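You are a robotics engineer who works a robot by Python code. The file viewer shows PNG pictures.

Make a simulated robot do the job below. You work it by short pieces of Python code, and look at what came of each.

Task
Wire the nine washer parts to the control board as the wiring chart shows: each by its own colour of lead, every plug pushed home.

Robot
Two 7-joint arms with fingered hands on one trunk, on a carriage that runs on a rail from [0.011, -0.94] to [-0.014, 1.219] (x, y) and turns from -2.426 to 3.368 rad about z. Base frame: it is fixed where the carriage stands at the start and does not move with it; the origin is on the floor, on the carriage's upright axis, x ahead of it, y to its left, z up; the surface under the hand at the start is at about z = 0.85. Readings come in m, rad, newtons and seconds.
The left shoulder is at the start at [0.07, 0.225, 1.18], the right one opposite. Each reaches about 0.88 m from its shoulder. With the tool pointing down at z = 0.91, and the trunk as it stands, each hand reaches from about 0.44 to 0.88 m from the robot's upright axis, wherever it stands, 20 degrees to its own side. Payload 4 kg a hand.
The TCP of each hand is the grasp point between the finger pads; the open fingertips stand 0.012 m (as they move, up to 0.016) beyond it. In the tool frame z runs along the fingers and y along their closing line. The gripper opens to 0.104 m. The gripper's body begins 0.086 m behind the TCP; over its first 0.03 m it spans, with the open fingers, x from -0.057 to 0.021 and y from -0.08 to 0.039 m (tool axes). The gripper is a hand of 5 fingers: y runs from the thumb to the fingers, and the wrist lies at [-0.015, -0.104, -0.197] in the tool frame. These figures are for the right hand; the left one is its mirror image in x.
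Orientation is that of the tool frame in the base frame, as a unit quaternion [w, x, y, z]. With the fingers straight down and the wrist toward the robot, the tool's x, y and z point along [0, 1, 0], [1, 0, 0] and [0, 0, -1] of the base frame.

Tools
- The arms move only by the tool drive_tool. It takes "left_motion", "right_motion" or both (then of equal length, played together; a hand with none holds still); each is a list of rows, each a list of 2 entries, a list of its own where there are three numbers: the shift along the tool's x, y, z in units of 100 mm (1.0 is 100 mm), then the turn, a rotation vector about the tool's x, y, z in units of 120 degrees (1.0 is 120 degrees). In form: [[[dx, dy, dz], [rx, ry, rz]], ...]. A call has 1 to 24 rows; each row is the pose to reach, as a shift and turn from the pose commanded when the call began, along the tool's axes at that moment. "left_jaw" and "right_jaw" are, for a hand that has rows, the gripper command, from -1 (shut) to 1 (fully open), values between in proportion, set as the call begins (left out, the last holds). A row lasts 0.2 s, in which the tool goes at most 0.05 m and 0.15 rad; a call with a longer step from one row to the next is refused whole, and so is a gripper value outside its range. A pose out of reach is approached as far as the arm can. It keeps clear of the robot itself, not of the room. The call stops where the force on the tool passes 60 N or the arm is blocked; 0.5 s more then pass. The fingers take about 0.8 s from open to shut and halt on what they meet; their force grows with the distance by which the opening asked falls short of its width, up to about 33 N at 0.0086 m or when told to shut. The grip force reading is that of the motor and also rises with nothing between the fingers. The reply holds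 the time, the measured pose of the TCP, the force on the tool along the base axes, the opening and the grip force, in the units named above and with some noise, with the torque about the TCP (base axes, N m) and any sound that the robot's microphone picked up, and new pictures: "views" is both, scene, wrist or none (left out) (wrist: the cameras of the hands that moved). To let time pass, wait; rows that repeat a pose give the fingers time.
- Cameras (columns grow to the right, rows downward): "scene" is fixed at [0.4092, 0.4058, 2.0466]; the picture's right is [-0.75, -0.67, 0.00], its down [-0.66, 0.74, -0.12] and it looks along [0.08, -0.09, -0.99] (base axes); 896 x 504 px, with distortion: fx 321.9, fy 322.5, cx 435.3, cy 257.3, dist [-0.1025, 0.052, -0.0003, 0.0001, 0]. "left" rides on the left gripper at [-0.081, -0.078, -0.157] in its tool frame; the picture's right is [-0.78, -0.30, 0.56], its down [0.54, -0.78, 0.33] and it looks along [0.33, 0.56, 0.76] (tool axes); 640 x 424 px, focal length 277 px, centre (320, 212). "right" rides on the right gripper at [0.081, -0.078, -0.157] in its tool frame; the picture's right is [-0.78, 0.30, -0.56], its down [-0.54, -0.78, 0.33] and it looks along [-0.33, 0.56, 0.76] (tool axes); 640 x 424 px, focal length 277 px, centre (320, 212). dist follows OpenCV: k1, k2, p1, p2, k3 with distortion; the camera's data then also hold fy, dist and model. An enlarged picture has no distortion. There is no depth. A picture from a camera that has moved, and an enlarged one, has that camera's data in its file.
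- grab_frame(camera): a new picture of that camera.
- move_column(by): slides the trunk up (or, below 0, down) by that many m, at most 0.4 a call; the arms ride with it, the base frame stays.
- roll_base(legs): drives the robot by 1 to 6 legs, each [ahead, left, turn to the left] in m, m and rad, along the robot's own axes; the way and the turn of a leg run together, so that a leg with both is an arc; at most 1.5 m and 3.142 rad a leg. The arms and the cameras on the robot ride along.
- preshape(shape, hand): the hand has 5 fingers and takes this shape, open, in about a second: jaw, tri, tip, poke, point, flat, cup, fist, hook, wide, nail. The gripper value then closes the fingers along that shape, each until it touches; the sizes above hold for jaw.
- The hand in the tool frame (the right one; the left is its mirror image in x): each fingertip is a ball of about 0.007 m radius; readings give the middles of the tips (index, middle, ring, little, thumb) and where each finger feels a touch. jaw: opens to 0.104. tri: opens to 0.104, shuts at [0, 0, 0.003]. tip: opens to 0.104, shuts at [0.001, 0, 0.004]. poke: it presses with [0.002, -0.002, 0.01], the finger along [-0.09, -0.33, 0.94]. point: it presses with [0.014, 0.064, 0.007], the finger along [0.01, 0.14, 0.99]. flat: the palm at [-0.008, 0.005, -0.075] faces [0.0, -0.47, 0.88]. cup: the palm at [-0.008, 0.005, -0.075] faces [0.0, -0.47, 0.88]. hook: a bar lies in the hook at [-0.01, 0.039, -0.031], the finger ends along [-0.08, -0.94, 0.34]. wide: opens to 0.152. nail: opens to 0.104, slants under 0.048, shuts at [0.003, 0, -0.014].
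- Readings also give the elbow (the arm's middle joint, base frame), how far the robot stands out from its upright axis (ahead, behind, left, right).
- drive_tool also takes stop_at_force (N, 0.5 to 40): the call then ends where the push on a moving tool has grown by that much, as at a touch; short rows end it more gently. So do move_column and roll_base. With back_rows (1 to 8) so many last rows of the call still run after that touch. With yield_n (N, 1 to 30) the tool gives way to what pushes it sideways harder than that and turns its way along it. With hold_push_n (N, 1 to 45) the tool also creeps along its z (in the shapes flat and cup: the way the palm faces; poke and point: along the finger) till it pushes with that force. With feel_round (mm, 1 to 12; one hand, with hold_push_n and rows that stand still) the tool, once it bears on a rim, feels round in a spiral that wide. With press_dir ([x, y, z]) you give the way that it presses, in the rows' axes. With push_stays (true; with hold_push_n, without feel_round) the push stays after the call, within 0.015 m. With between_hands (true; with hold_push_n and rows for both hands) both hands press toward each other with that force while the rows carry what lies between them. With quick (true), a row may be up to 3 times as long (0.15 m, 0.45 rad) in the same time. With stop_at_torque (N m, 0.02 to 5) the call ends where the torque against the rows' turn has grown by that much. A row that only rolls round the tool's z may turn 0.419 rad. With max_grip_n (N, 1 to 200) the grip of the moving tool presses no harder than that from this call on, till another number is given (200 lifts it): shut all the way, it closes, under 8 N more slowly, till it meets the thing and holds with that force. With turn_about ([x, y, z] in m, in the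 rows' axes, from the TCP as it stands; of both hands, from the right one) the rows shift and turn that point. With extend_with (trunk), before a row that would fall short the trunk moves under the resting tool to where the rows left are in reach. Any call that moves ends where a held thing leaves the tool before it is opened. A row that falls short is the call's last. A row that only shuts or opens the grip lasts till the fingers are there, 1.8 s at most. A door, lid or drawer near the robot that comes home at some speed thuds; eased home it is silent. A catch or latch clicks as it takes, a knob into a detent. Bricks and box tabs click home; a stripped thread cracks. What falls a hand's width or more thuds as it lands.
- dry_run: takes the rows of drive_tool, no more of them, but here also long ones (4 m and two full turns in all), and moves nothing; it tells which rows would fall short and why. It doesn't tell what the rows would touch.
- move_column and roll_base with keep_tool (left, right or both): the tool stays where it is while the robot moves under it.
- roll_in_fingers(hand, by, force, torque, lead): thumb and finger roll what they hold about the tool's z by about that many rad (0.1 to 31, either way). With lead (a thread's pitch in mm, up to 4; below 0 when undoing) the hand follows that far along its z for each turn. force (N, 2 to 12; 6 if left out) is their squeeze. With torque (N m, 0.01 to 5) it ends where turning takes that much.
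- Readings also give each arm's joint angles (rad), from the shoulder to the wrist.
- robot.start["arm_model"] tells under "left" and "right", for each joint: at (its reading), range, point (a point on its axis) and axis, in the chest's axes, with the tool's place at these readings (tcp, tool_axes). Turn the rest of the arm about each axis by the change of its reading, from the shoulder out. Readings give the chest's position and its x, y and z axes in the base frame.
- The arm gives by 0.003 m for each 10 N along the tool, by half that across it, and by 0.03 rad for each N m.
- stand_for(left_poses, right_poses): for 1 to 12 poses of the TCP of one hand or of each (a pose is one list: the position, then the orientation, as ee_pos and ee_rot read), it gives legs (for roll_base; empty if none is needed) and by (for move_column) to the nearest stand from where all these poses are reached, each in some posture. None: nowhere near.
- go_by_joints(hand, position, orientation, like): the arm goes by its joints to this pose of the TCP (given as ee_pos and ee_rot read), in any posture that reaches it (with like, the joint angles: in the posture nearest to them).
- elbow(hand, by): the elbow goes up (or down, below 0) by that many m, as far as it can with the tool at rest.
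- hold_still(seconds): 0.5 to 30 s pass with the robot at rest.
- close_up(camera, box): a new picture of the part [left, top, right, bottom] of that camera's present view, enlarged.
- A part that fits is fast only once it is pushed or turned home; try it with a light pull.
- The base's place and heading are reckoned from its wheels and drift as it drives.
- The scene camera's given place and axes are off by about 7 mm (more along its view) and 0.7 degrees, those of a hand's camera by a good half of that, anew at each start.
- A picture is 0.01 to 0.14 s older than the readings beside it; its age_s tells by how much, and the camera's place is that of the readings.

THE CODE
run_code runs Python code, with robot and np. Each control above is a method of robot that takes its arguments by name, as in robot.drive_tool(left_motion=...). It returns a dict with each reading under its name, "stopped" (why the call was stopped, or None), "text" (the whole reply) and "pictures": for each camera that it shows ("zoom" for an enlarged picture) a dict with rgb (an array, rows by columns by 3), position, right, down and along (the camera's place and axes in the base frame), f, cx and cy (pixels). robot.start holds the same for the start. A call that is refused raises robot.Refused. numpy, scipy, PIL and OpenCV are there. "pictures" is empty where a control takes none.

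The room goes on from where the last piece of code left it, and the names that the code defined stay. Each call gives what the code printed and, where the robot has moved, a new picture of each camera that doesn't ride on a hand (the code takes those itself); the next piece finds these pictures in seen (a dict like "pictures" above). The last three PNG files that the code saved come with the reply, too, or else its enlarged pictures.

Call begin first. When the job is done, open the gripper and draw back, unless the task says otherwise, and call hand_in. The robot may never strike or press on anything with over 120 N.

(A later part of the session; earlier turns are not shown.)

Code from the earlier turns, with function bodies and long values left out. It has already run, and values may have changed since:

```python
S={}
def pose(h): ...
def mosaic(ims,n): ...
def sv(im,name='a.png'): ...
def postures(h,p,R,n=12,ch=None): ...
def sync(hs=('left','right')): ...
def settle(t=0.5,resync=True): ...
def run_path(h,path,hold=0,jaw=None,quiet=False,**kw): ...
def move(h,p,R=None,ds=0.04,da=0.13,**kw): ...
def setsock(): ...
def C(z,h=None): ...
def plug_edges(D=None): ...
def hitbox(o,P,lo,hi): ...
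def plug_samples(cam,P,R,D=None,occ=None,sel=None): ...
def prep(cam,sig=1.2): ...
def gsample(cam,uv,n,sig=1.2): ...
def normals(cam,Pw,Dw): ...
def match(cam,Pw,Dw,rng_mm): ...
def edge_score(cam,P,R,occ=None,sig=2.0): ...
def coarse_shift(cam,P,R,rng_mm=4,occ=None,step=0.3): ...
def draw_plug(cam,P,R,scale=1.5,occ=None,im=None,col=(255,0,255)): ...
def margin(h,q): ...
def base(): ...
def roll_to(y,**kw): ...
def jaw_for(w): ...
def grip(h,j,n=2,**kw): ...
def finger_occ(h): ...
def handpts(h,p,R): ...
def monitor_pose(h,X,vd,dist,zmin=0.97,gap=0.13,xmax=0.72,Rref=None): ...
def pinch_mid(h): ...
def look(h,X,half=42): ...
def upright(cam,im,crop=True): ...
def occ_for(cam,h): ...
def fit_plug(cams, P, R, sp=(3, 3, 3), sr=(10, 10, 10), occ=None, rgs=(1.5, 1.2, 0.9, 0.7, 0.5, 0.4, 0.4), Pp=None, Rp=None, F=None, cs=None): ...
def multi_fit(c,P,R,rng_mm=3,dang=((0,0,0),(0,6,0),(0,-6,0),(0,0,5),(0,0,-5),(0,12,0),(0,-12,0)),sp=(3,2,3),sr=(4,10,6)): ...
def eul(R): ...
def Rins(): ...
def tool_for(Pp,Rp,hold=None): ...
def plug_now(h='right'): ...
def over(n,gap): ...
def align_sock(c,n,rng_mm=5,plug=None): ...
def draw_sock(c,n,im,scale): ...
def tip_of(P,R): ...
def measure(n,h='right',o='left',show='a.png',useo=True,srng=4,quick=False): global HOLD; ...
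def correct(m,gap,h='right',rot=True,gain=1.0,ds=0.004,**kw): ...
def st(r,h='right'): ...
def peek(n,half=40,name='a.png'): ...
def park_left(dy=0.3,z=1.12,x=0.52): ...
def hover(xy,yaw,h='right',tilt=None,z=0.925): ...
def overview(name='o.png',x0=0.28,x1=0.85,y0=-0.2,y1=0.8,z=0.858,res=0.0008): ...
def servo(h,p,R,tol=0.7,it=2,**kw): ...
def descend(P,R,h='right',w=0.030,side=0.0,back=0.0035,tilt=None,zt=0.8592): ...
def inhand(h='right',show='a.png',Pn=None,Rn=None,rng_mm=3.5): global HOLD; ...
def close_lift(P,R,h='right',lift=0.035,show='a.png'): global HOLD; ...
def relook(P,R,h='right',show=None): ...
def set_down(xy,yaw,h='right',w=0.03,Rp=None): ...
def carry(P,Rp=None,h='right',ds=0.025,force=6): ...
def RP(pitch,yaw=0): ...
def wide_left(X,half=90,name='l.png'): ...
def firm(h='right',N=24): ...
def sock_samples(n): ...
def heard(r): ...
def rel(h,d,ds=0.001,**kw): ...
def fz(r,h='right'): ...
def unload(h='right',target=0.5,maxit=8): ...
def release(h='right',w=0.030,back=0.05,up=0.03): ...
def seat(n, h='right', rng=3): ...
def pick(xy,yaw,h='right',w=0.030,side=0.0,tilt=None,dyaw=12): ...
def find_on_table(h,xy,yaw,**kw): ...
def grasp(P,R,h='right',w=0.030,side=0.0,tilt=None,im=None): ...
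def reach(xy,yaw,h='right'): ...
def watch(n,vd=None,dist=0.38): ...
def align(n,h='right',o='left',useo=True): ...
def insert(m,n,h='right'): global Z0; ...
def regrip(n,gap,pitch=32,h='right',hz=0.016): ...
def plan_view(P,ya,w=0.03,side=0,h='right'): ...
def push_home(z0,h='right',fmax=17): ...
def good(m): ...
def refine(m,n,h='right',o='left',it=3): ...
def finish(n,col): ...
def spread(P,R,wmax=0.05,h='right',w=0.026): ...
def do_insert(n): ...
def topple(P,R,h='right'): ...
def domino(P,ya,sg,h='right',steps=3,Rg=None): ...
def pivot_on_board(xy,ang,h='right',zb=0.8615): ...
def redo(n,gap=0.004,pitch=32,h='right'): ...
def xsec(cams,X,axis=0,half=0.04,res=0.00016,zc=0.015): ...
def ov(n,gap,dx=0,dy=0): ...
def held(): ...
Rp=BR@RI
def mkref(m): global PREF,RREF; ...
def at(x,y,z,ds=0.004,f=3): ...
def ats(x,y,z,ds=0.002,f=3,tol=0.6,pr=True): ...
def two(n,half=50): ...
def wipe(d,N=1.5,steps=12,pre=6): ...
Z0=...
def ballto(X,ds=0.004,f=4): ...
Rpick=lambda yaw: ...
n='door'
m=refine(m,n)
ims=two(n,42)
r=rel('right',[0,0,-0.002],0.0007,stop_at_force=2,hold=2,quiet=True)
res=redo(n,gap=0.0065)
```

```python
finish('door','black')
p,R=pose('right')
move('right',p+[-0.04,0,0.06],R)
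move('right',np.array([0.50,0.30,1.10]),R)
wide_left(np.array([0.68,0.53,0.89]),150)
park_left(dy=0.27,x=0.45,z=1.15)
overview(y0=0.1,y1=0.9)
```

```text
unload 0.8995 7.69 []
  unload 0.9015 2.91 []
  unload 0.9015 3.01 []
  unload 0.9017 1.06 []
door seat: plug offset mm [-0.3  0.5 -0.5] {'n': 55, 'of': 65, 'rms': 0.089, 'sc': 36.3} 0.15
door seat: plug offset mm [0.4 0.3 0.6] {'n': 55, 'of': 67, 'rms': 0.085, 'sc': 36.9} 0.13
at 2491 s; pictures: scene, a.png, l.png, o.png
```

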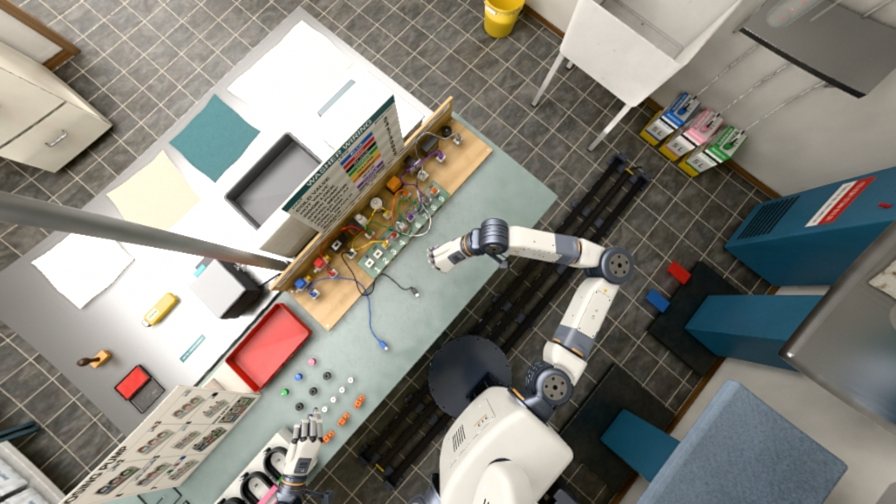

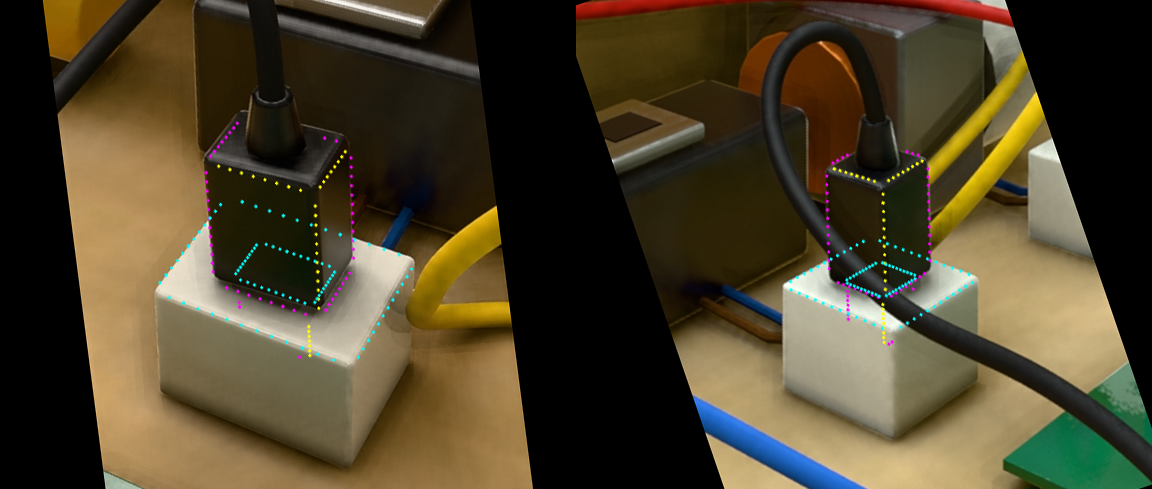

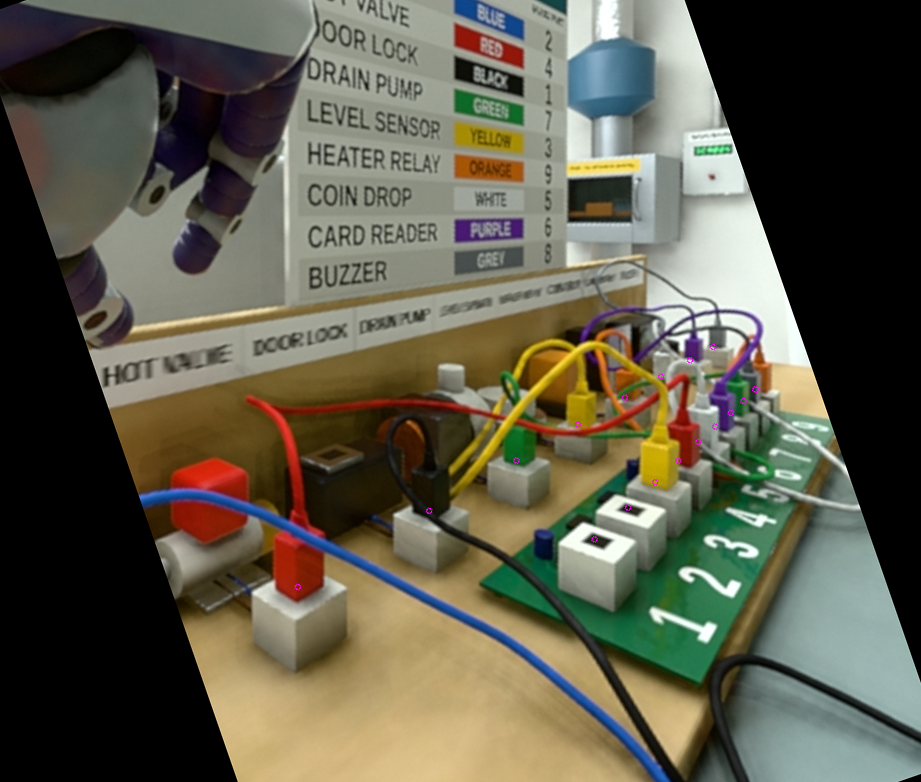

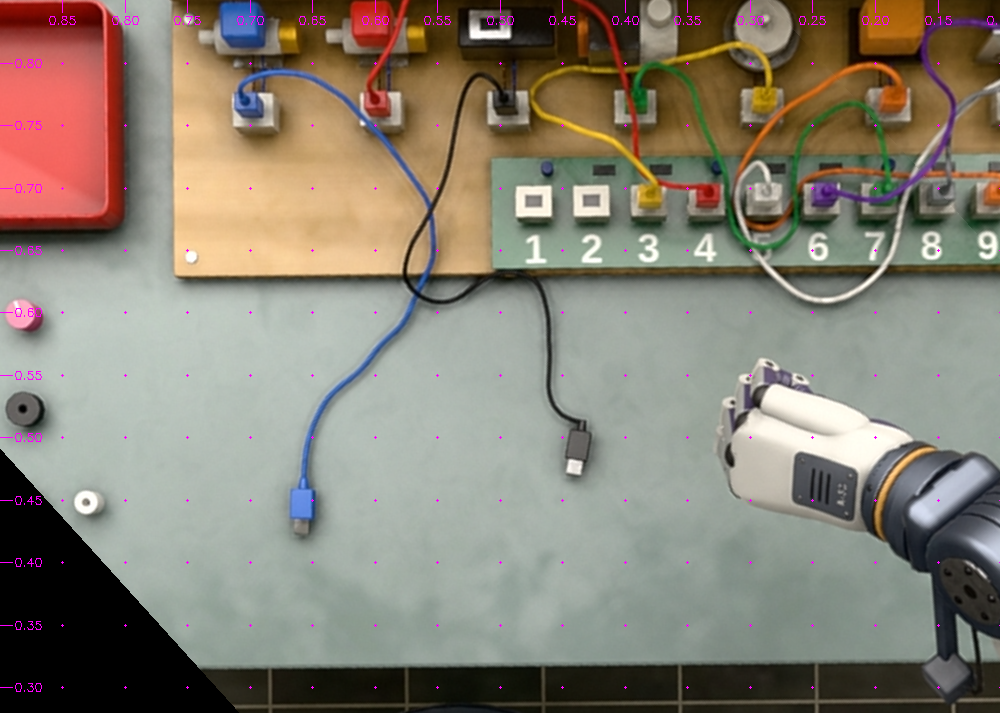

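```python
roll_to(0.565)
ok=pick((0.492,0.438),-8,w=0.027)
print(ok,held(),S['right_joint angles'])
```

```text
plug [0.4909 0.4375 0.8558] yaw -10.4 [169.6   1.2  -0. ] {'n': 80, 'of': 104, 'rms': 0.079, 'sc': 57.4} 0.126
ball mid - plug (along back, side, up) mm [1.5 0.3 3.9] ballz 0.8597 True touch [4] [0.0, -0.8, -0.3]
relook: ball in plug frame [-4.4  0.2  4.3] moved [-2.6  1.  -0.4] {'n': 91, 'of': 107, 'rms': 0.092, 'sc': 59.7}
relook: ball in plug frame [0.3 2.  4.3] moved [ 0.8  0.3 -0.2] {'n': 91, 'of': 109, 'rms': 0.084, 'sc': 63.1}
relook: ball in plug frame [-2.2 -1.9  6. ] moved [ 0.8  0.4 -1.2] {'n': 74, 'of': 96, 'rms': 0.082, 'sc': 54.7}
in hand: ball in plug frame mm [-2.7  1.8  7.8] axis in tool [ 0.791 -0.008  0.611] wide [-0.007 -1.    -0.003] {'n': 80, 'of': 88, 'rms': 0.058, 'sc': 57.9} w 0.0142 10.8
True (True, 0.0279) [1.223, 0.602, -1.529, 1.162, -0.864, 1.351, 2.328]
at 2516 s; pictures: scene, b.png
```

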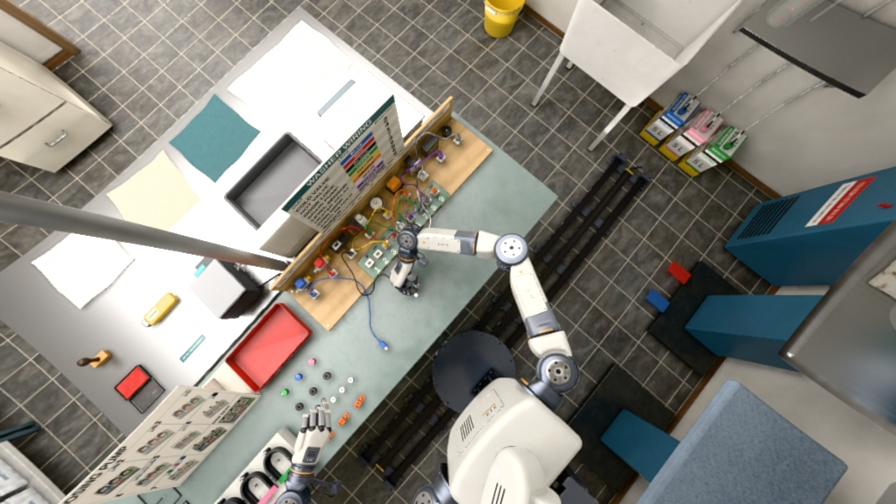

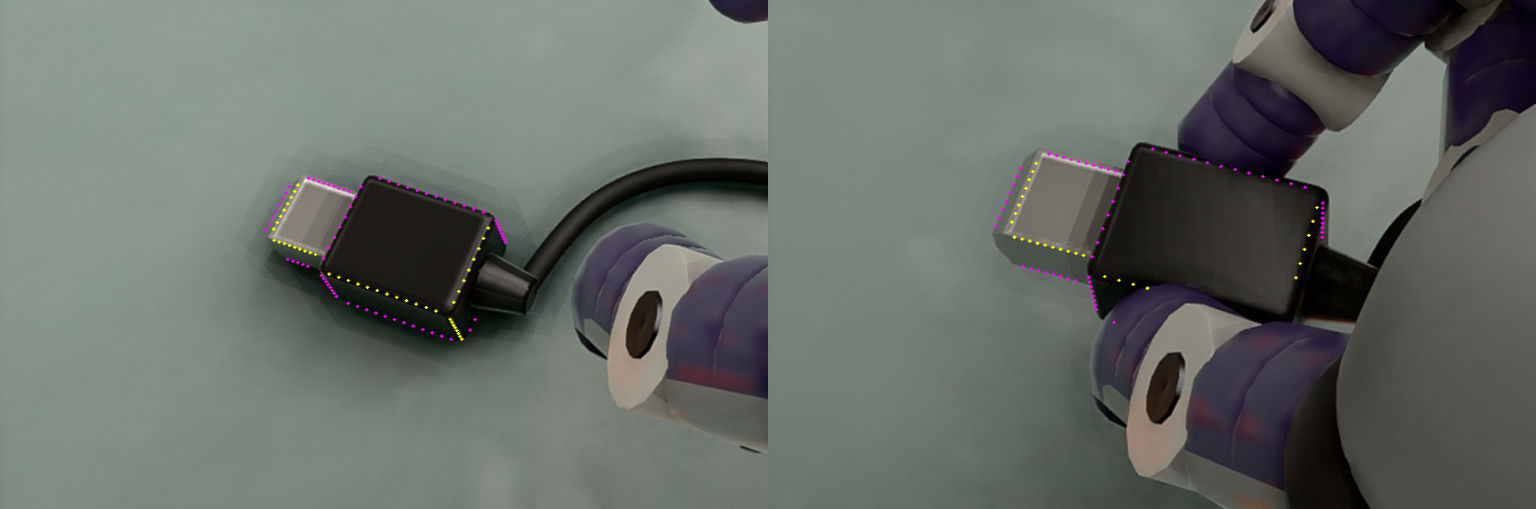

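```python
n='p1'
carry(np.array([0.50,0.45,0.97]),RP(25))
carry(np.array([0.60,0.47,1.10]),RP(90))
carry(np.array([0.70,0.49,1.17]),Rp,force=None)
watch(n)
wide_left(np.array([0.72,0.50,1.0]),150,name='b.png')
carry(np.array([0.74,0.49,1.10]),Rp,force=None)
carry(np.array([0.74,0.48,1.04]),Rp,force=None)
wide_left(np.array([0.72,0.50,0.96]),150,name='l.png')
overview(y0=0.1,y1=0.9)
```

```text
monitor (0, -30, 40) [0.7119 0.6871 1.0316] [ 1.22  0.75 -1.32  1.31 -0.64  0.5   1.28]
at 2537 s; pictures: scene, b.png, l.png, o.png
```

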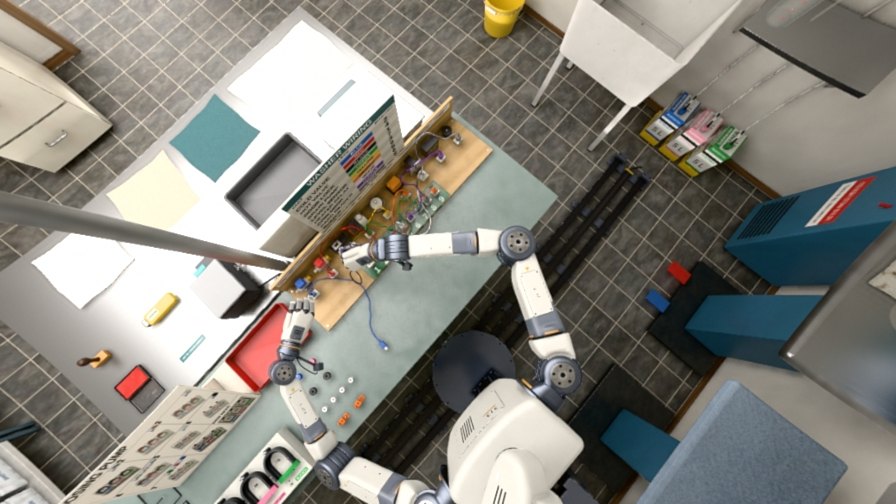

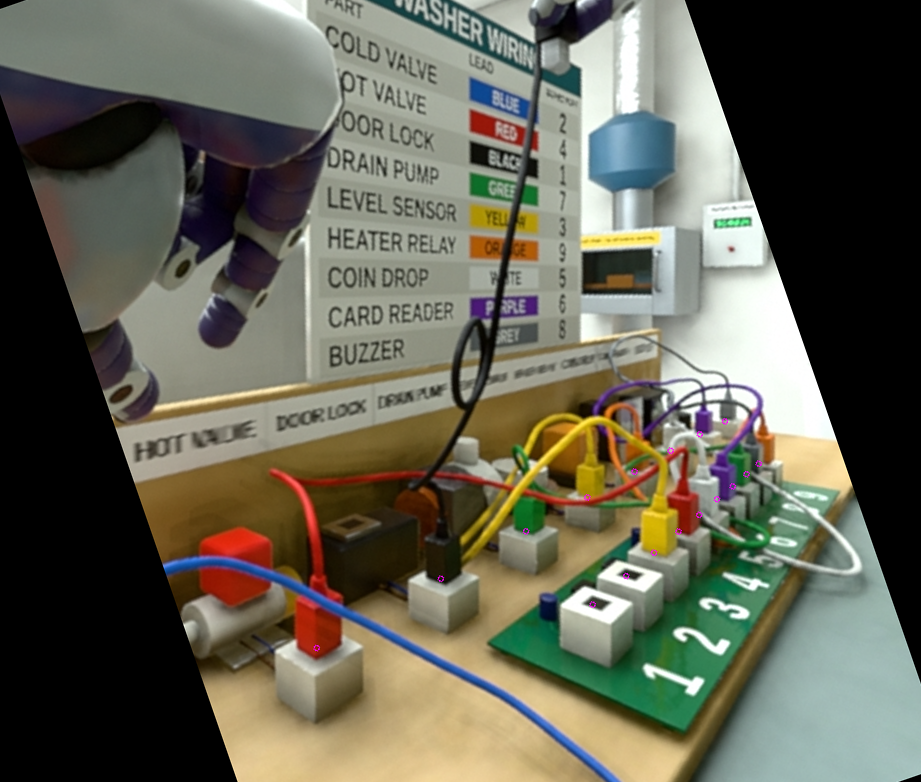

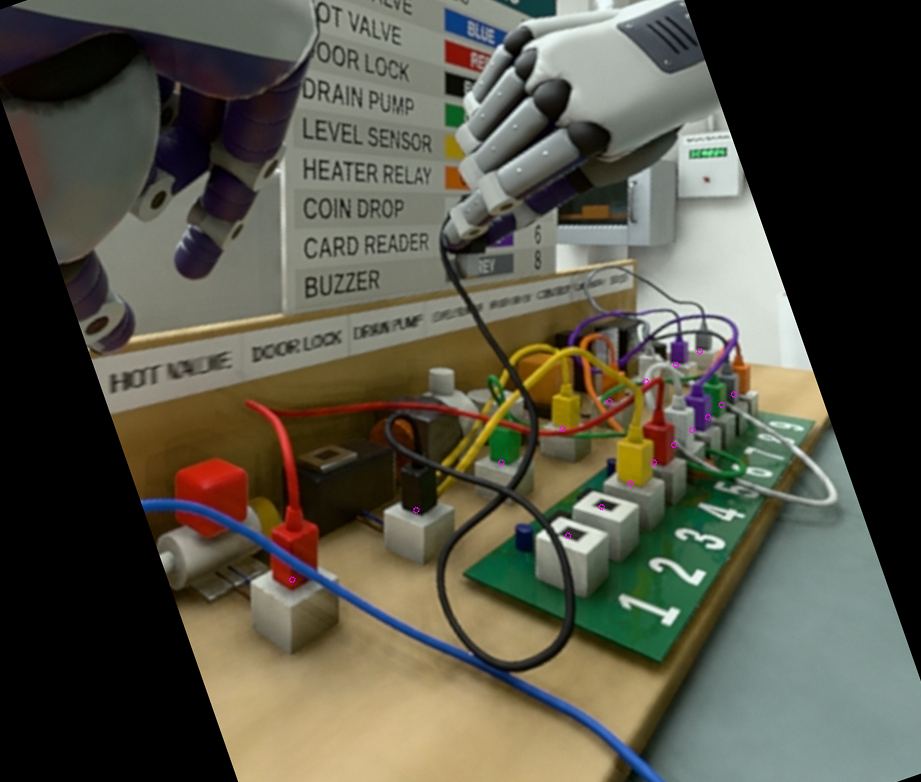

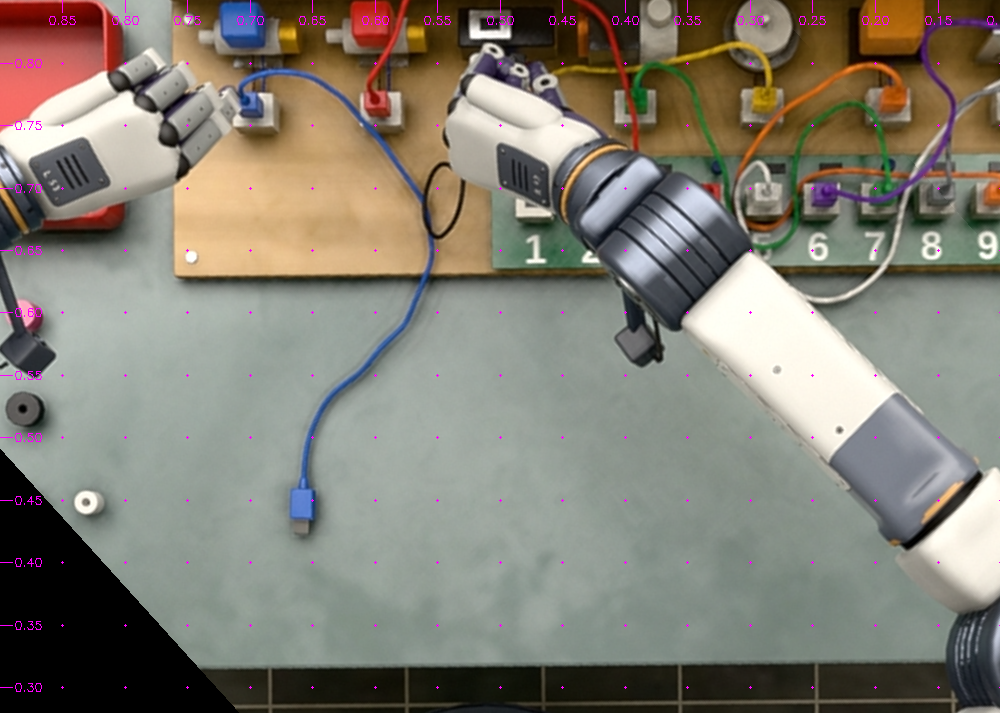

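```python
carry(np.array([0.725,0.49,0.995]),Rp,force=None,ds=0.01)
wide_left(np.array([0.71,0.49,0.93]),110,name='b.png')
carry(ov(n,0.04,0.0,0.005),Rp,force=None,ds=0.01)
wide_left(np.array([0.70,0.49,0.92]),110,name='l.png')
peek(n,half=80)
```

```text
at 2540 s; pictures: scene, b.png, l.png, a.png
```

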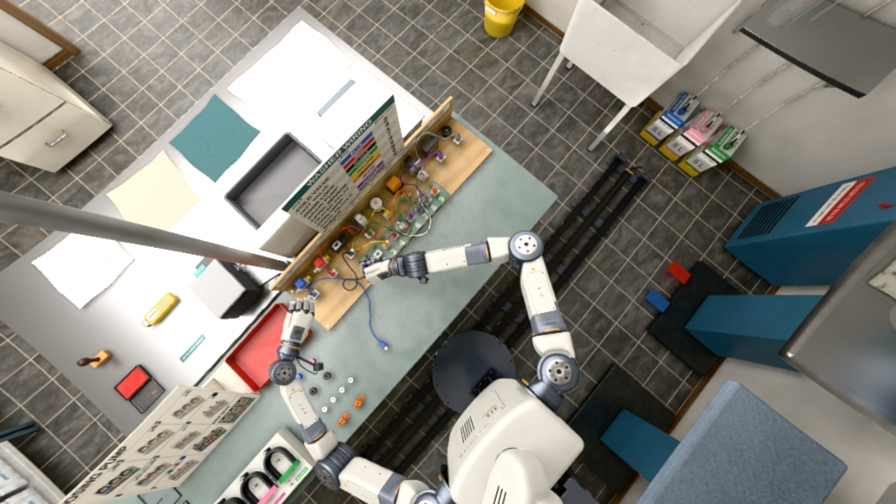

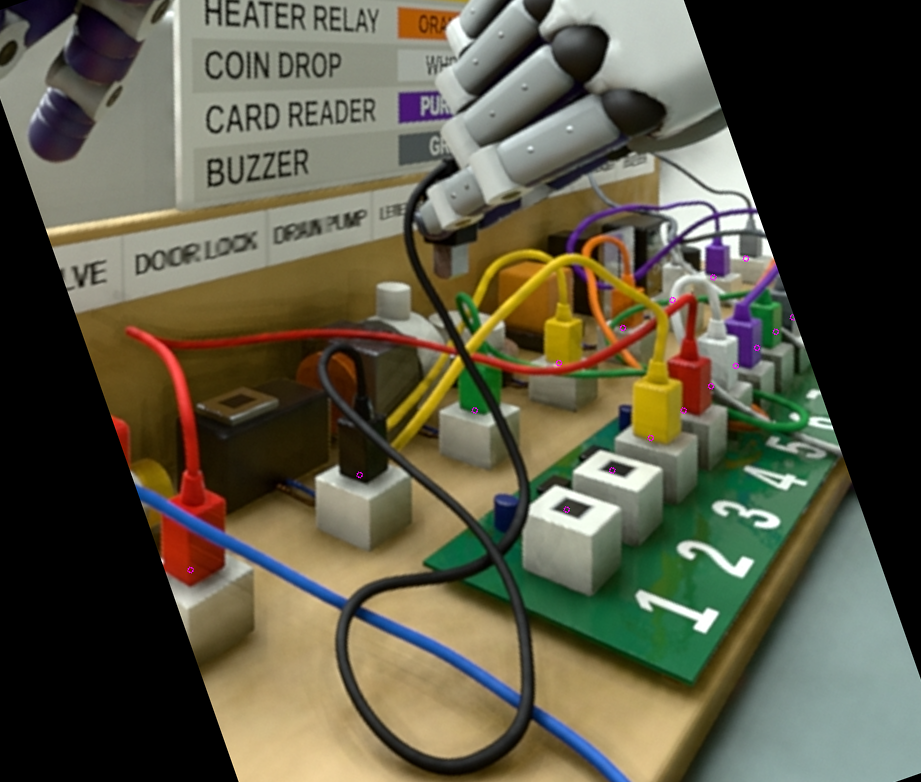

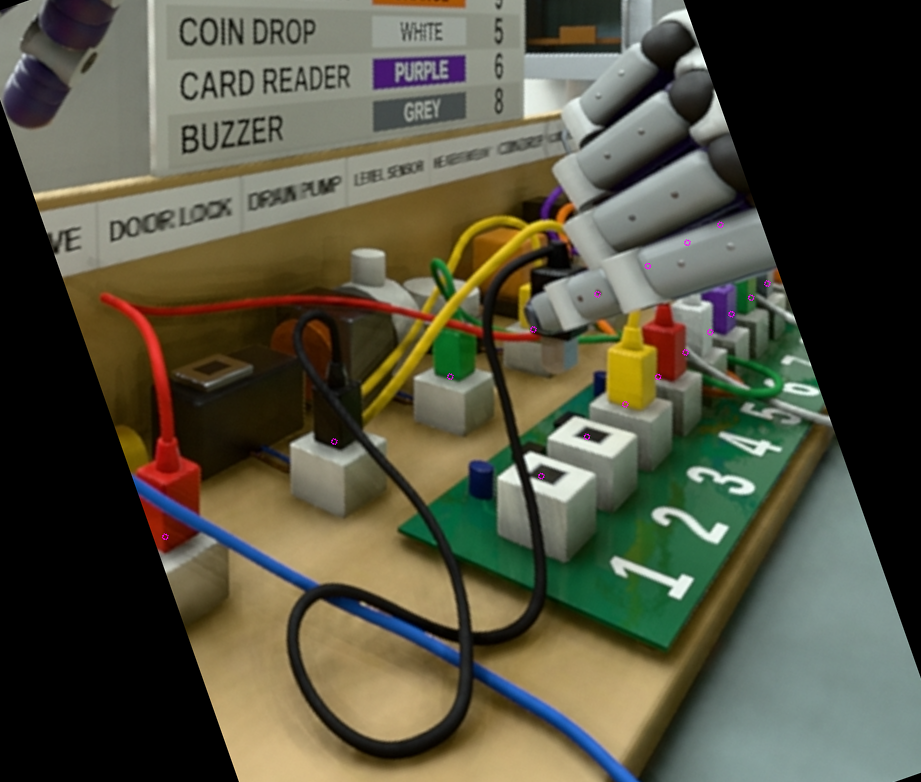

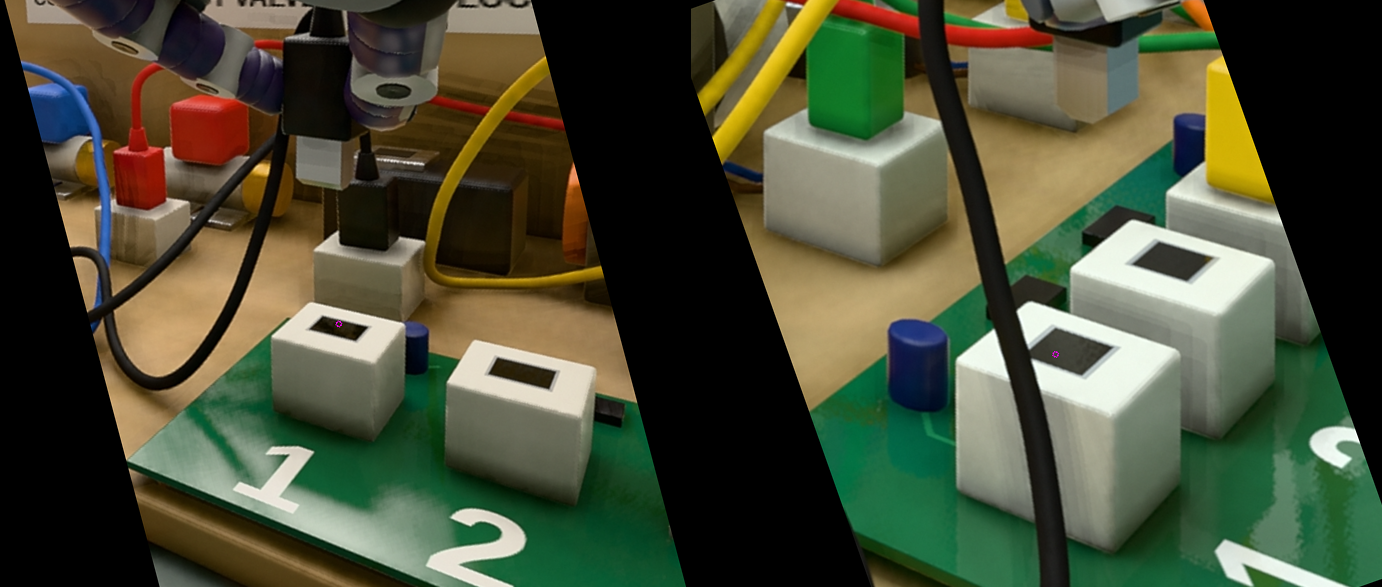

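```python
m=align(n); m=refine(m,n); print(good(m))
if good(m) and m['info']['n']>100:
    res=insert(m,n); print(res); peek(n,name='c.png')
```

```text
in hand: ball in plug frame mm [-1.3 -0.2  5.7] axis in tool [0.788 0.02  0.615] wide [ 0.017 -1.     0.012] {'n': 73, 'of': 88, 'rms': 0.099, 'sc': 53.1} w 0.0143 11.0
p1 tip off mm [-2.33 -0.52  9.34] ang [ 0.   0.8 -1.9] {'n': 117, 'of': 131, 'rms': 0.101, 'sc': 81.1, 't': np.float64(-0.5)} sock [([0.3, -0.8, -1.1], 0.22), ([-1.3, -1.5, 0.4], 0.21)]
p1 tip off mm [-0.37  0.26  5.21] ang [-0.4  0.   0. ] {'n': 120, 'of': 129, 'rms': 0.1, 'sc': 74.2, 't': np.float64(4.0)} sock [([0.4, -0.4, 0.2], 0.18), ([-1.4, -1.6, 0.5], 0.19)]
True
pos [0.676, 0.4723, 0.9159] F [0.0, -1.1, 1.3] None M [-0.03, -0.07, 0.0] w 0.0123 24.2 []
entered 2.4
NOT IN
False
at 2547 s; pictures: scene, b.png, a.png, c.png
```

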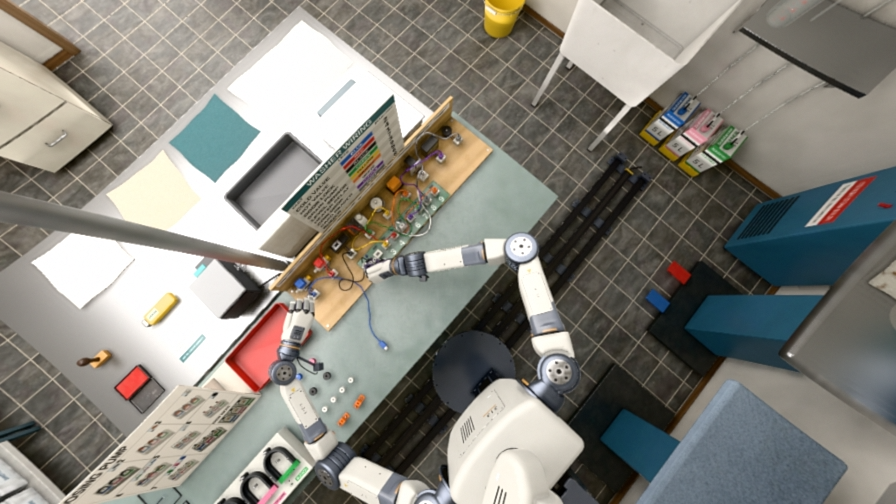

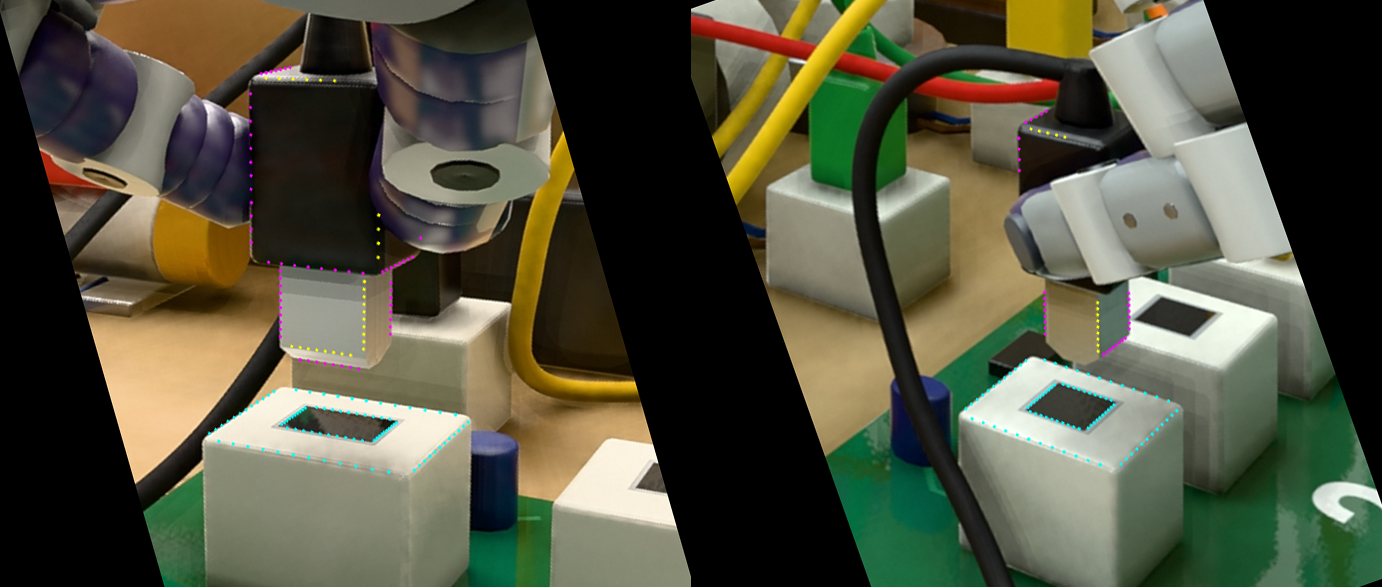

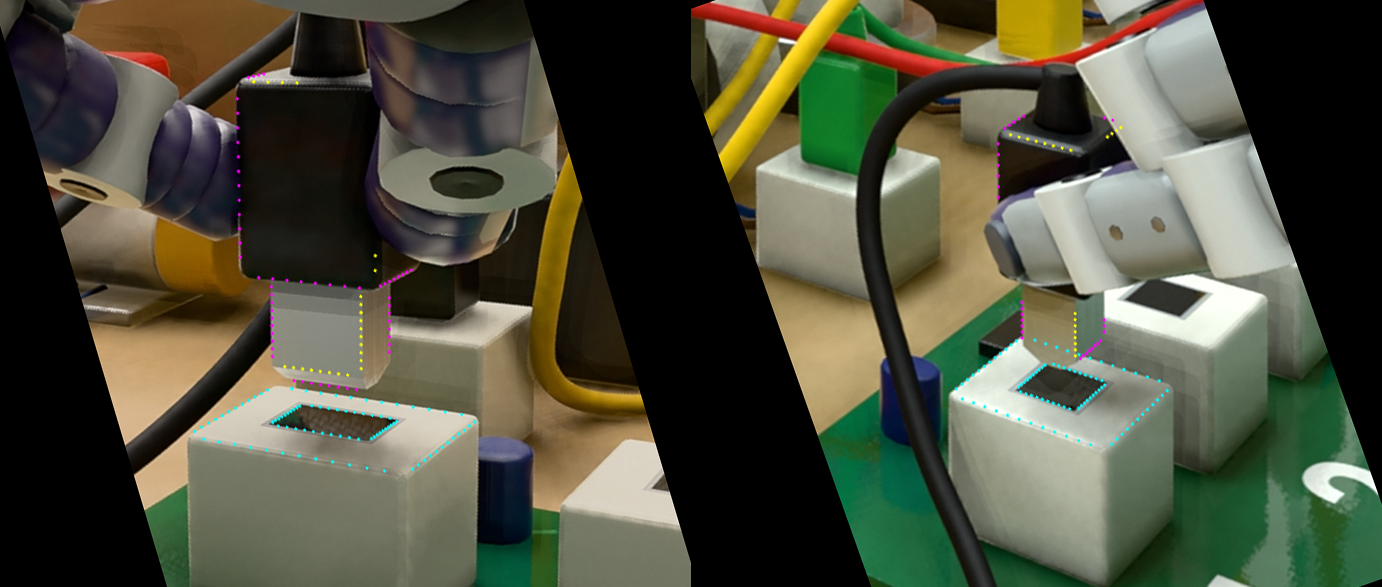

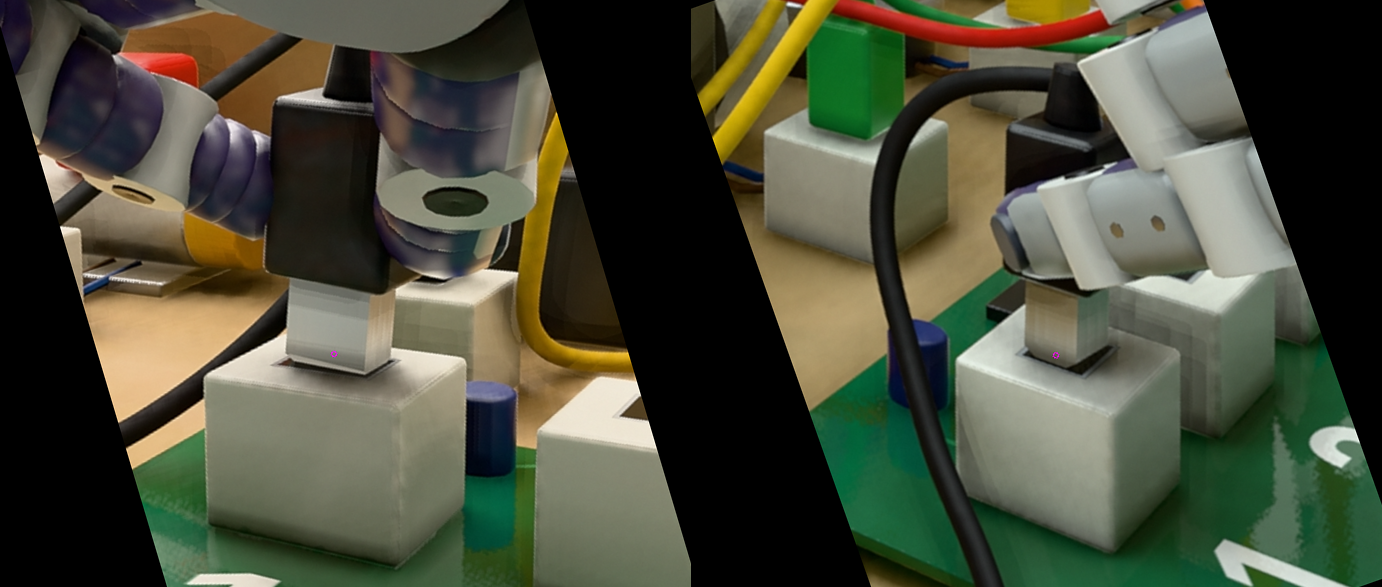

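```python
r=rel('right',[0,0.0003,-0.009],0.0008,stop_at_force=5,hold=2,quiet=True); st(r)
d=(Z0-pose('right')[0][2])*1000; print('entered',d)
peek(n,name='b.png')
if d>6:
    print(push_home(Z0)); peek(n,name='c.png')
```

```text
pos [0.6743, 0.4734, 0.9082] F [-1.6, 1.4, 5.1] [-0.42, 0.09, 4.93] M [-0.04, 0.01, 0.01] w 0.0125 23.6 []
entered 10.099999999999998
  push depth 12.3 F [-1.94  0.93  9.84] thumb dx -1.7 [] 
  push depth 15.6 F [-0.55  0.31 10.13] thumb dx -1.7 ['heard: snap'] 
  push depth 14.6 F [ 0.7  -1.15 14.36] thumb dx -1.7 [] 
(True, np.float64(14.600000000000058))
at 2556 s; pictures: scene, b.png, c.png
```

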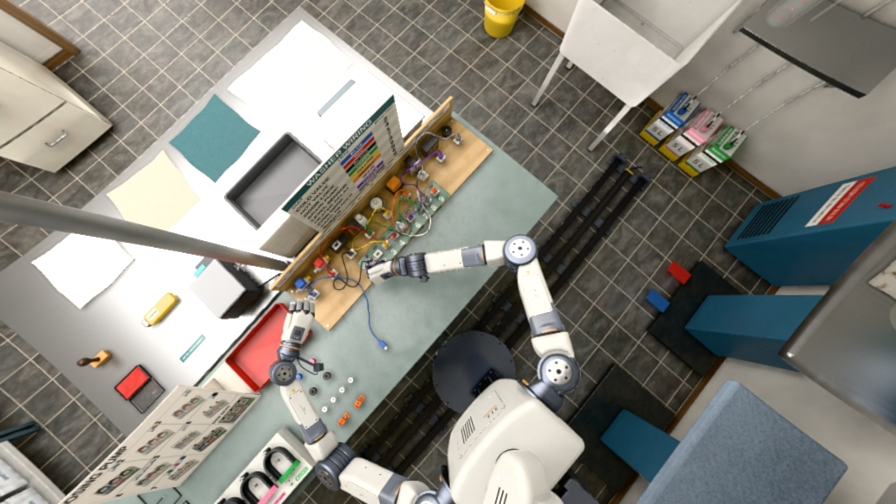

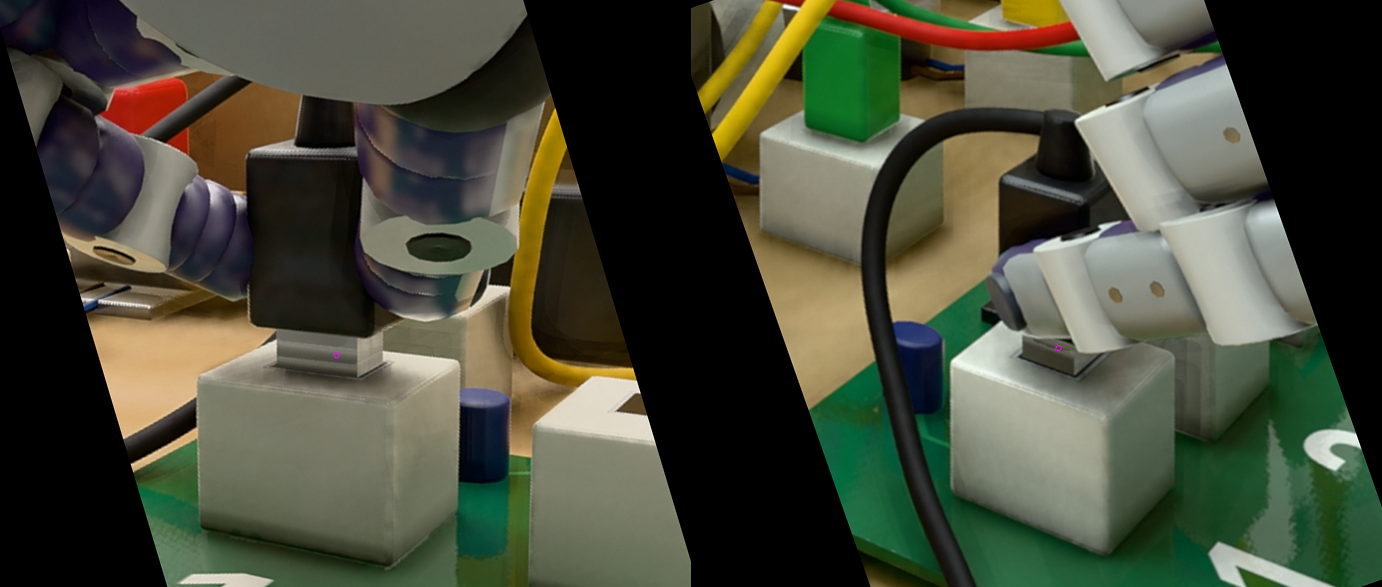

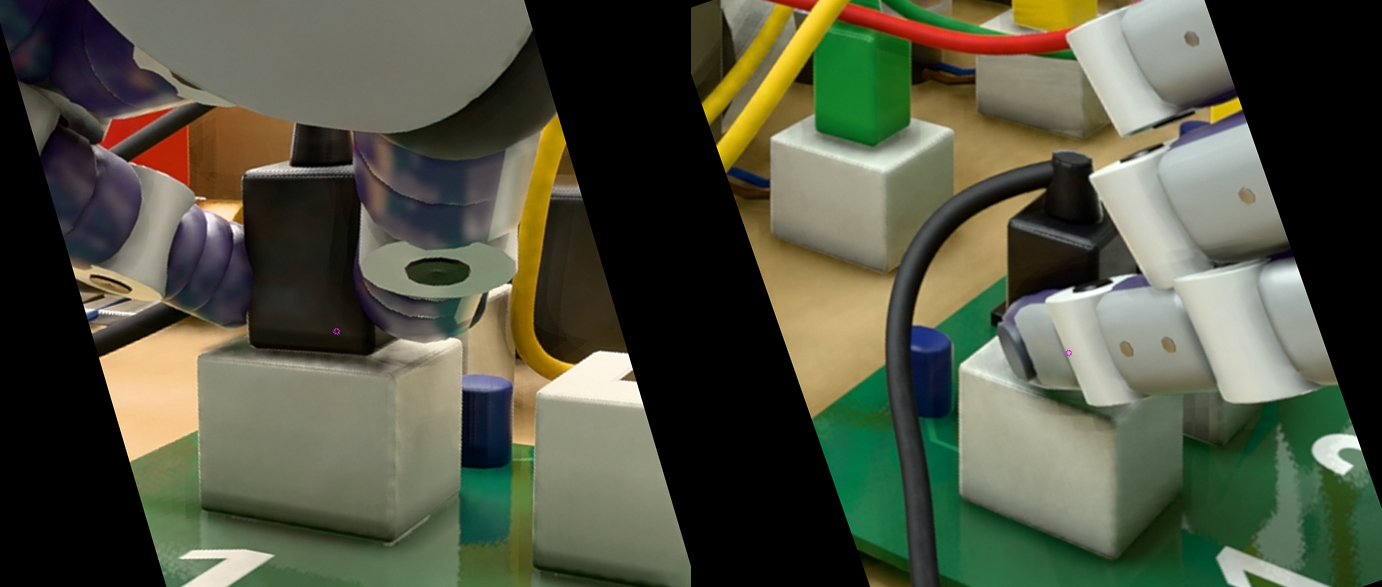

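```python
finish('p1','black')
p,R=pose('right')
move('right',p+[-0.04,0,0.06],R)
move('right',np.array([0.50,0.30,1.10]),R)
wide_left(np.array([0.68,0.56,0.89]),160)
park_left(dy=0.27,x=0.45,z=1.15)
overview(y0=0.1,y1=0.9)
```

```text
unload 0.9027 8.94 []
  unload 0.9028 4.36 []
  unload 0.9029 2.81 []
  unload 0.9031 1.51 []
p1 seat: plug offset mm [-0.   0.2  0. ] {'n': 59, 'of': 74, 'rms': 0.092, 'sc': 45.0} 0.14
p1 seat: plug offset mm [-0.5 -0.2  0.5] {'n': 64, 'of': 71, 'rms': 0.085, 'sc': 45.4} 0.14
at 2575 s; pictures: scene, a.png, l.png, o.png
```

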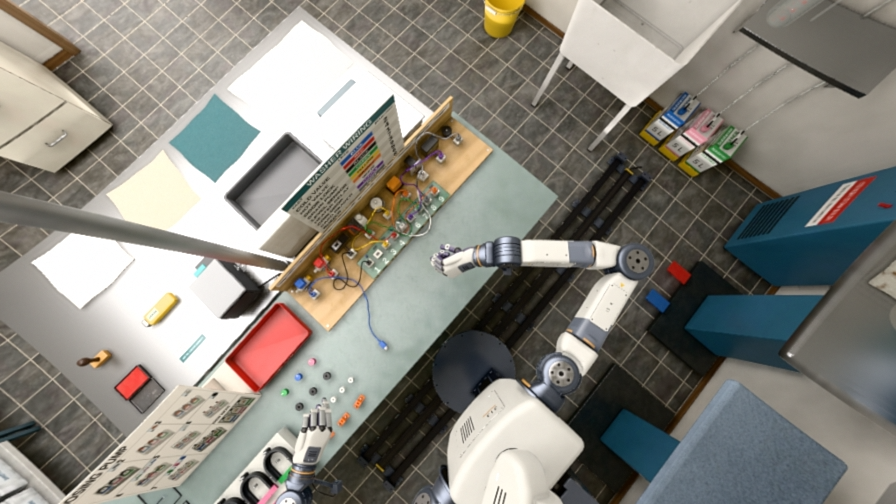

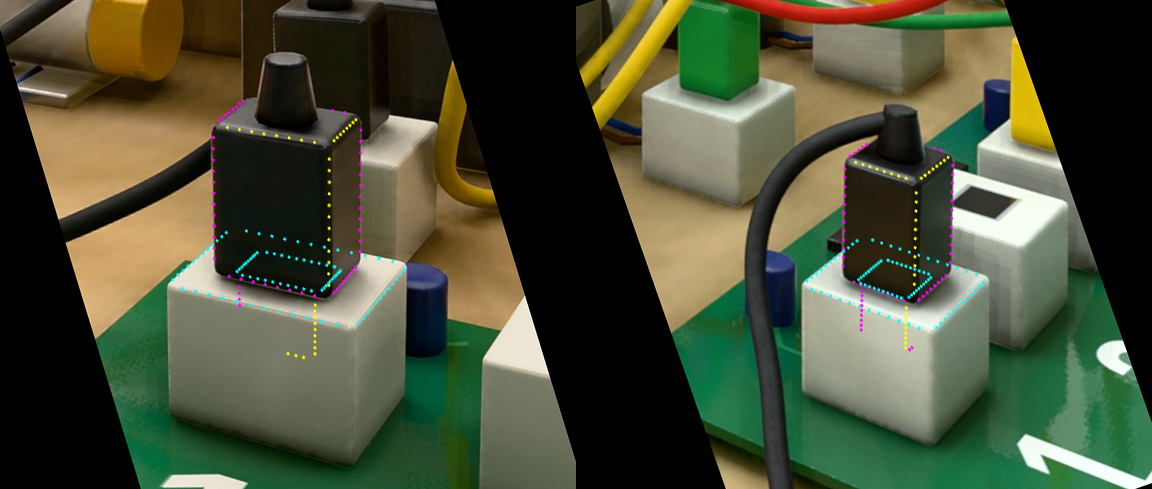

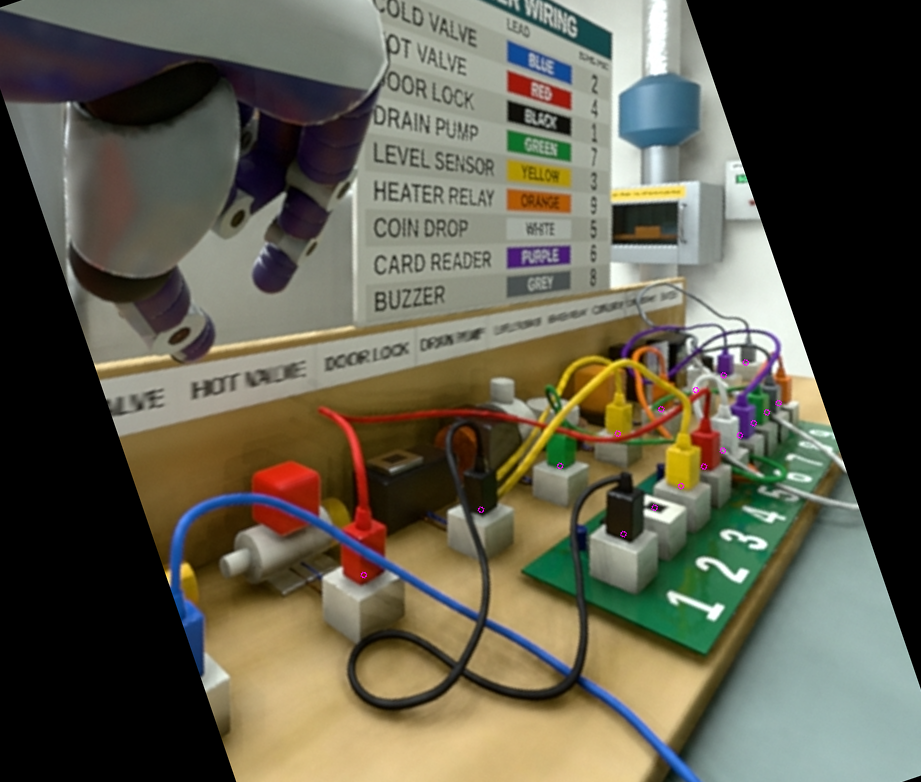

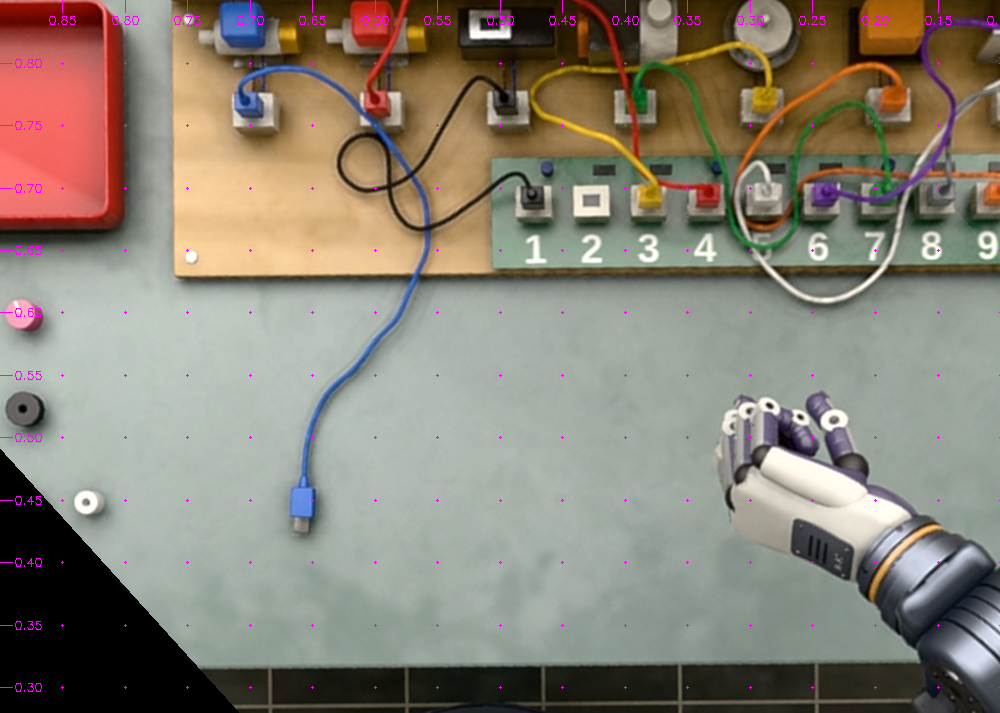

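```python
roll_to(0.76)
ok=pick((0.446,0.658),-3)
print(ok,held(),S['right_joint angles'])
if held()[0]:
    carry(np.array([0.43,0.69,0.93]),RP(10))
    carry(np.array([0.42,0.73,0.98]),RP(35))
    carry(np.array([0.44,0.76,1.06]),RP(70))
    print(S['right_wrist_force'])
    overview(y0=0.1,y1=0.9)
    sv(robot.grab_frame(camera='right')['pictures']['right']['rgb'],'r.png')
```

```text
plug [0.4434 0.6588 0.8562] yaw -2.0 [178.    0.7  -0. ] {'n': 105, 'of': 110, 'rms': 0.066, 'sc': 73.1} 0.135
ball mid - plug (along back, side, up) mm [ 2.1 -0.2  5.9] ballz 0.8621 True touch [0, 4] [-0.2, -0.2, -0.1]
relook: ball in plug frame [-0.6  0.5  4.7] moved [1.6 0.2 1.2] {'n': 72, 'of': 86, 'rms': 0.057, 'sc': 55.3}
NOT CLOSING 0.8620986971709255
False (True, 0.0285) [1.105, 0.548, -1.484, 1.208, -0.979, 1.365, 2.279]
STOPPED stopped in row 1 (right hand): the held thing left the tool; the commanded pose is now the measured one
[-0.2, 0.4, 0.1]
at 2599 s; pictures: scene, b.png, o.png, r.png
```

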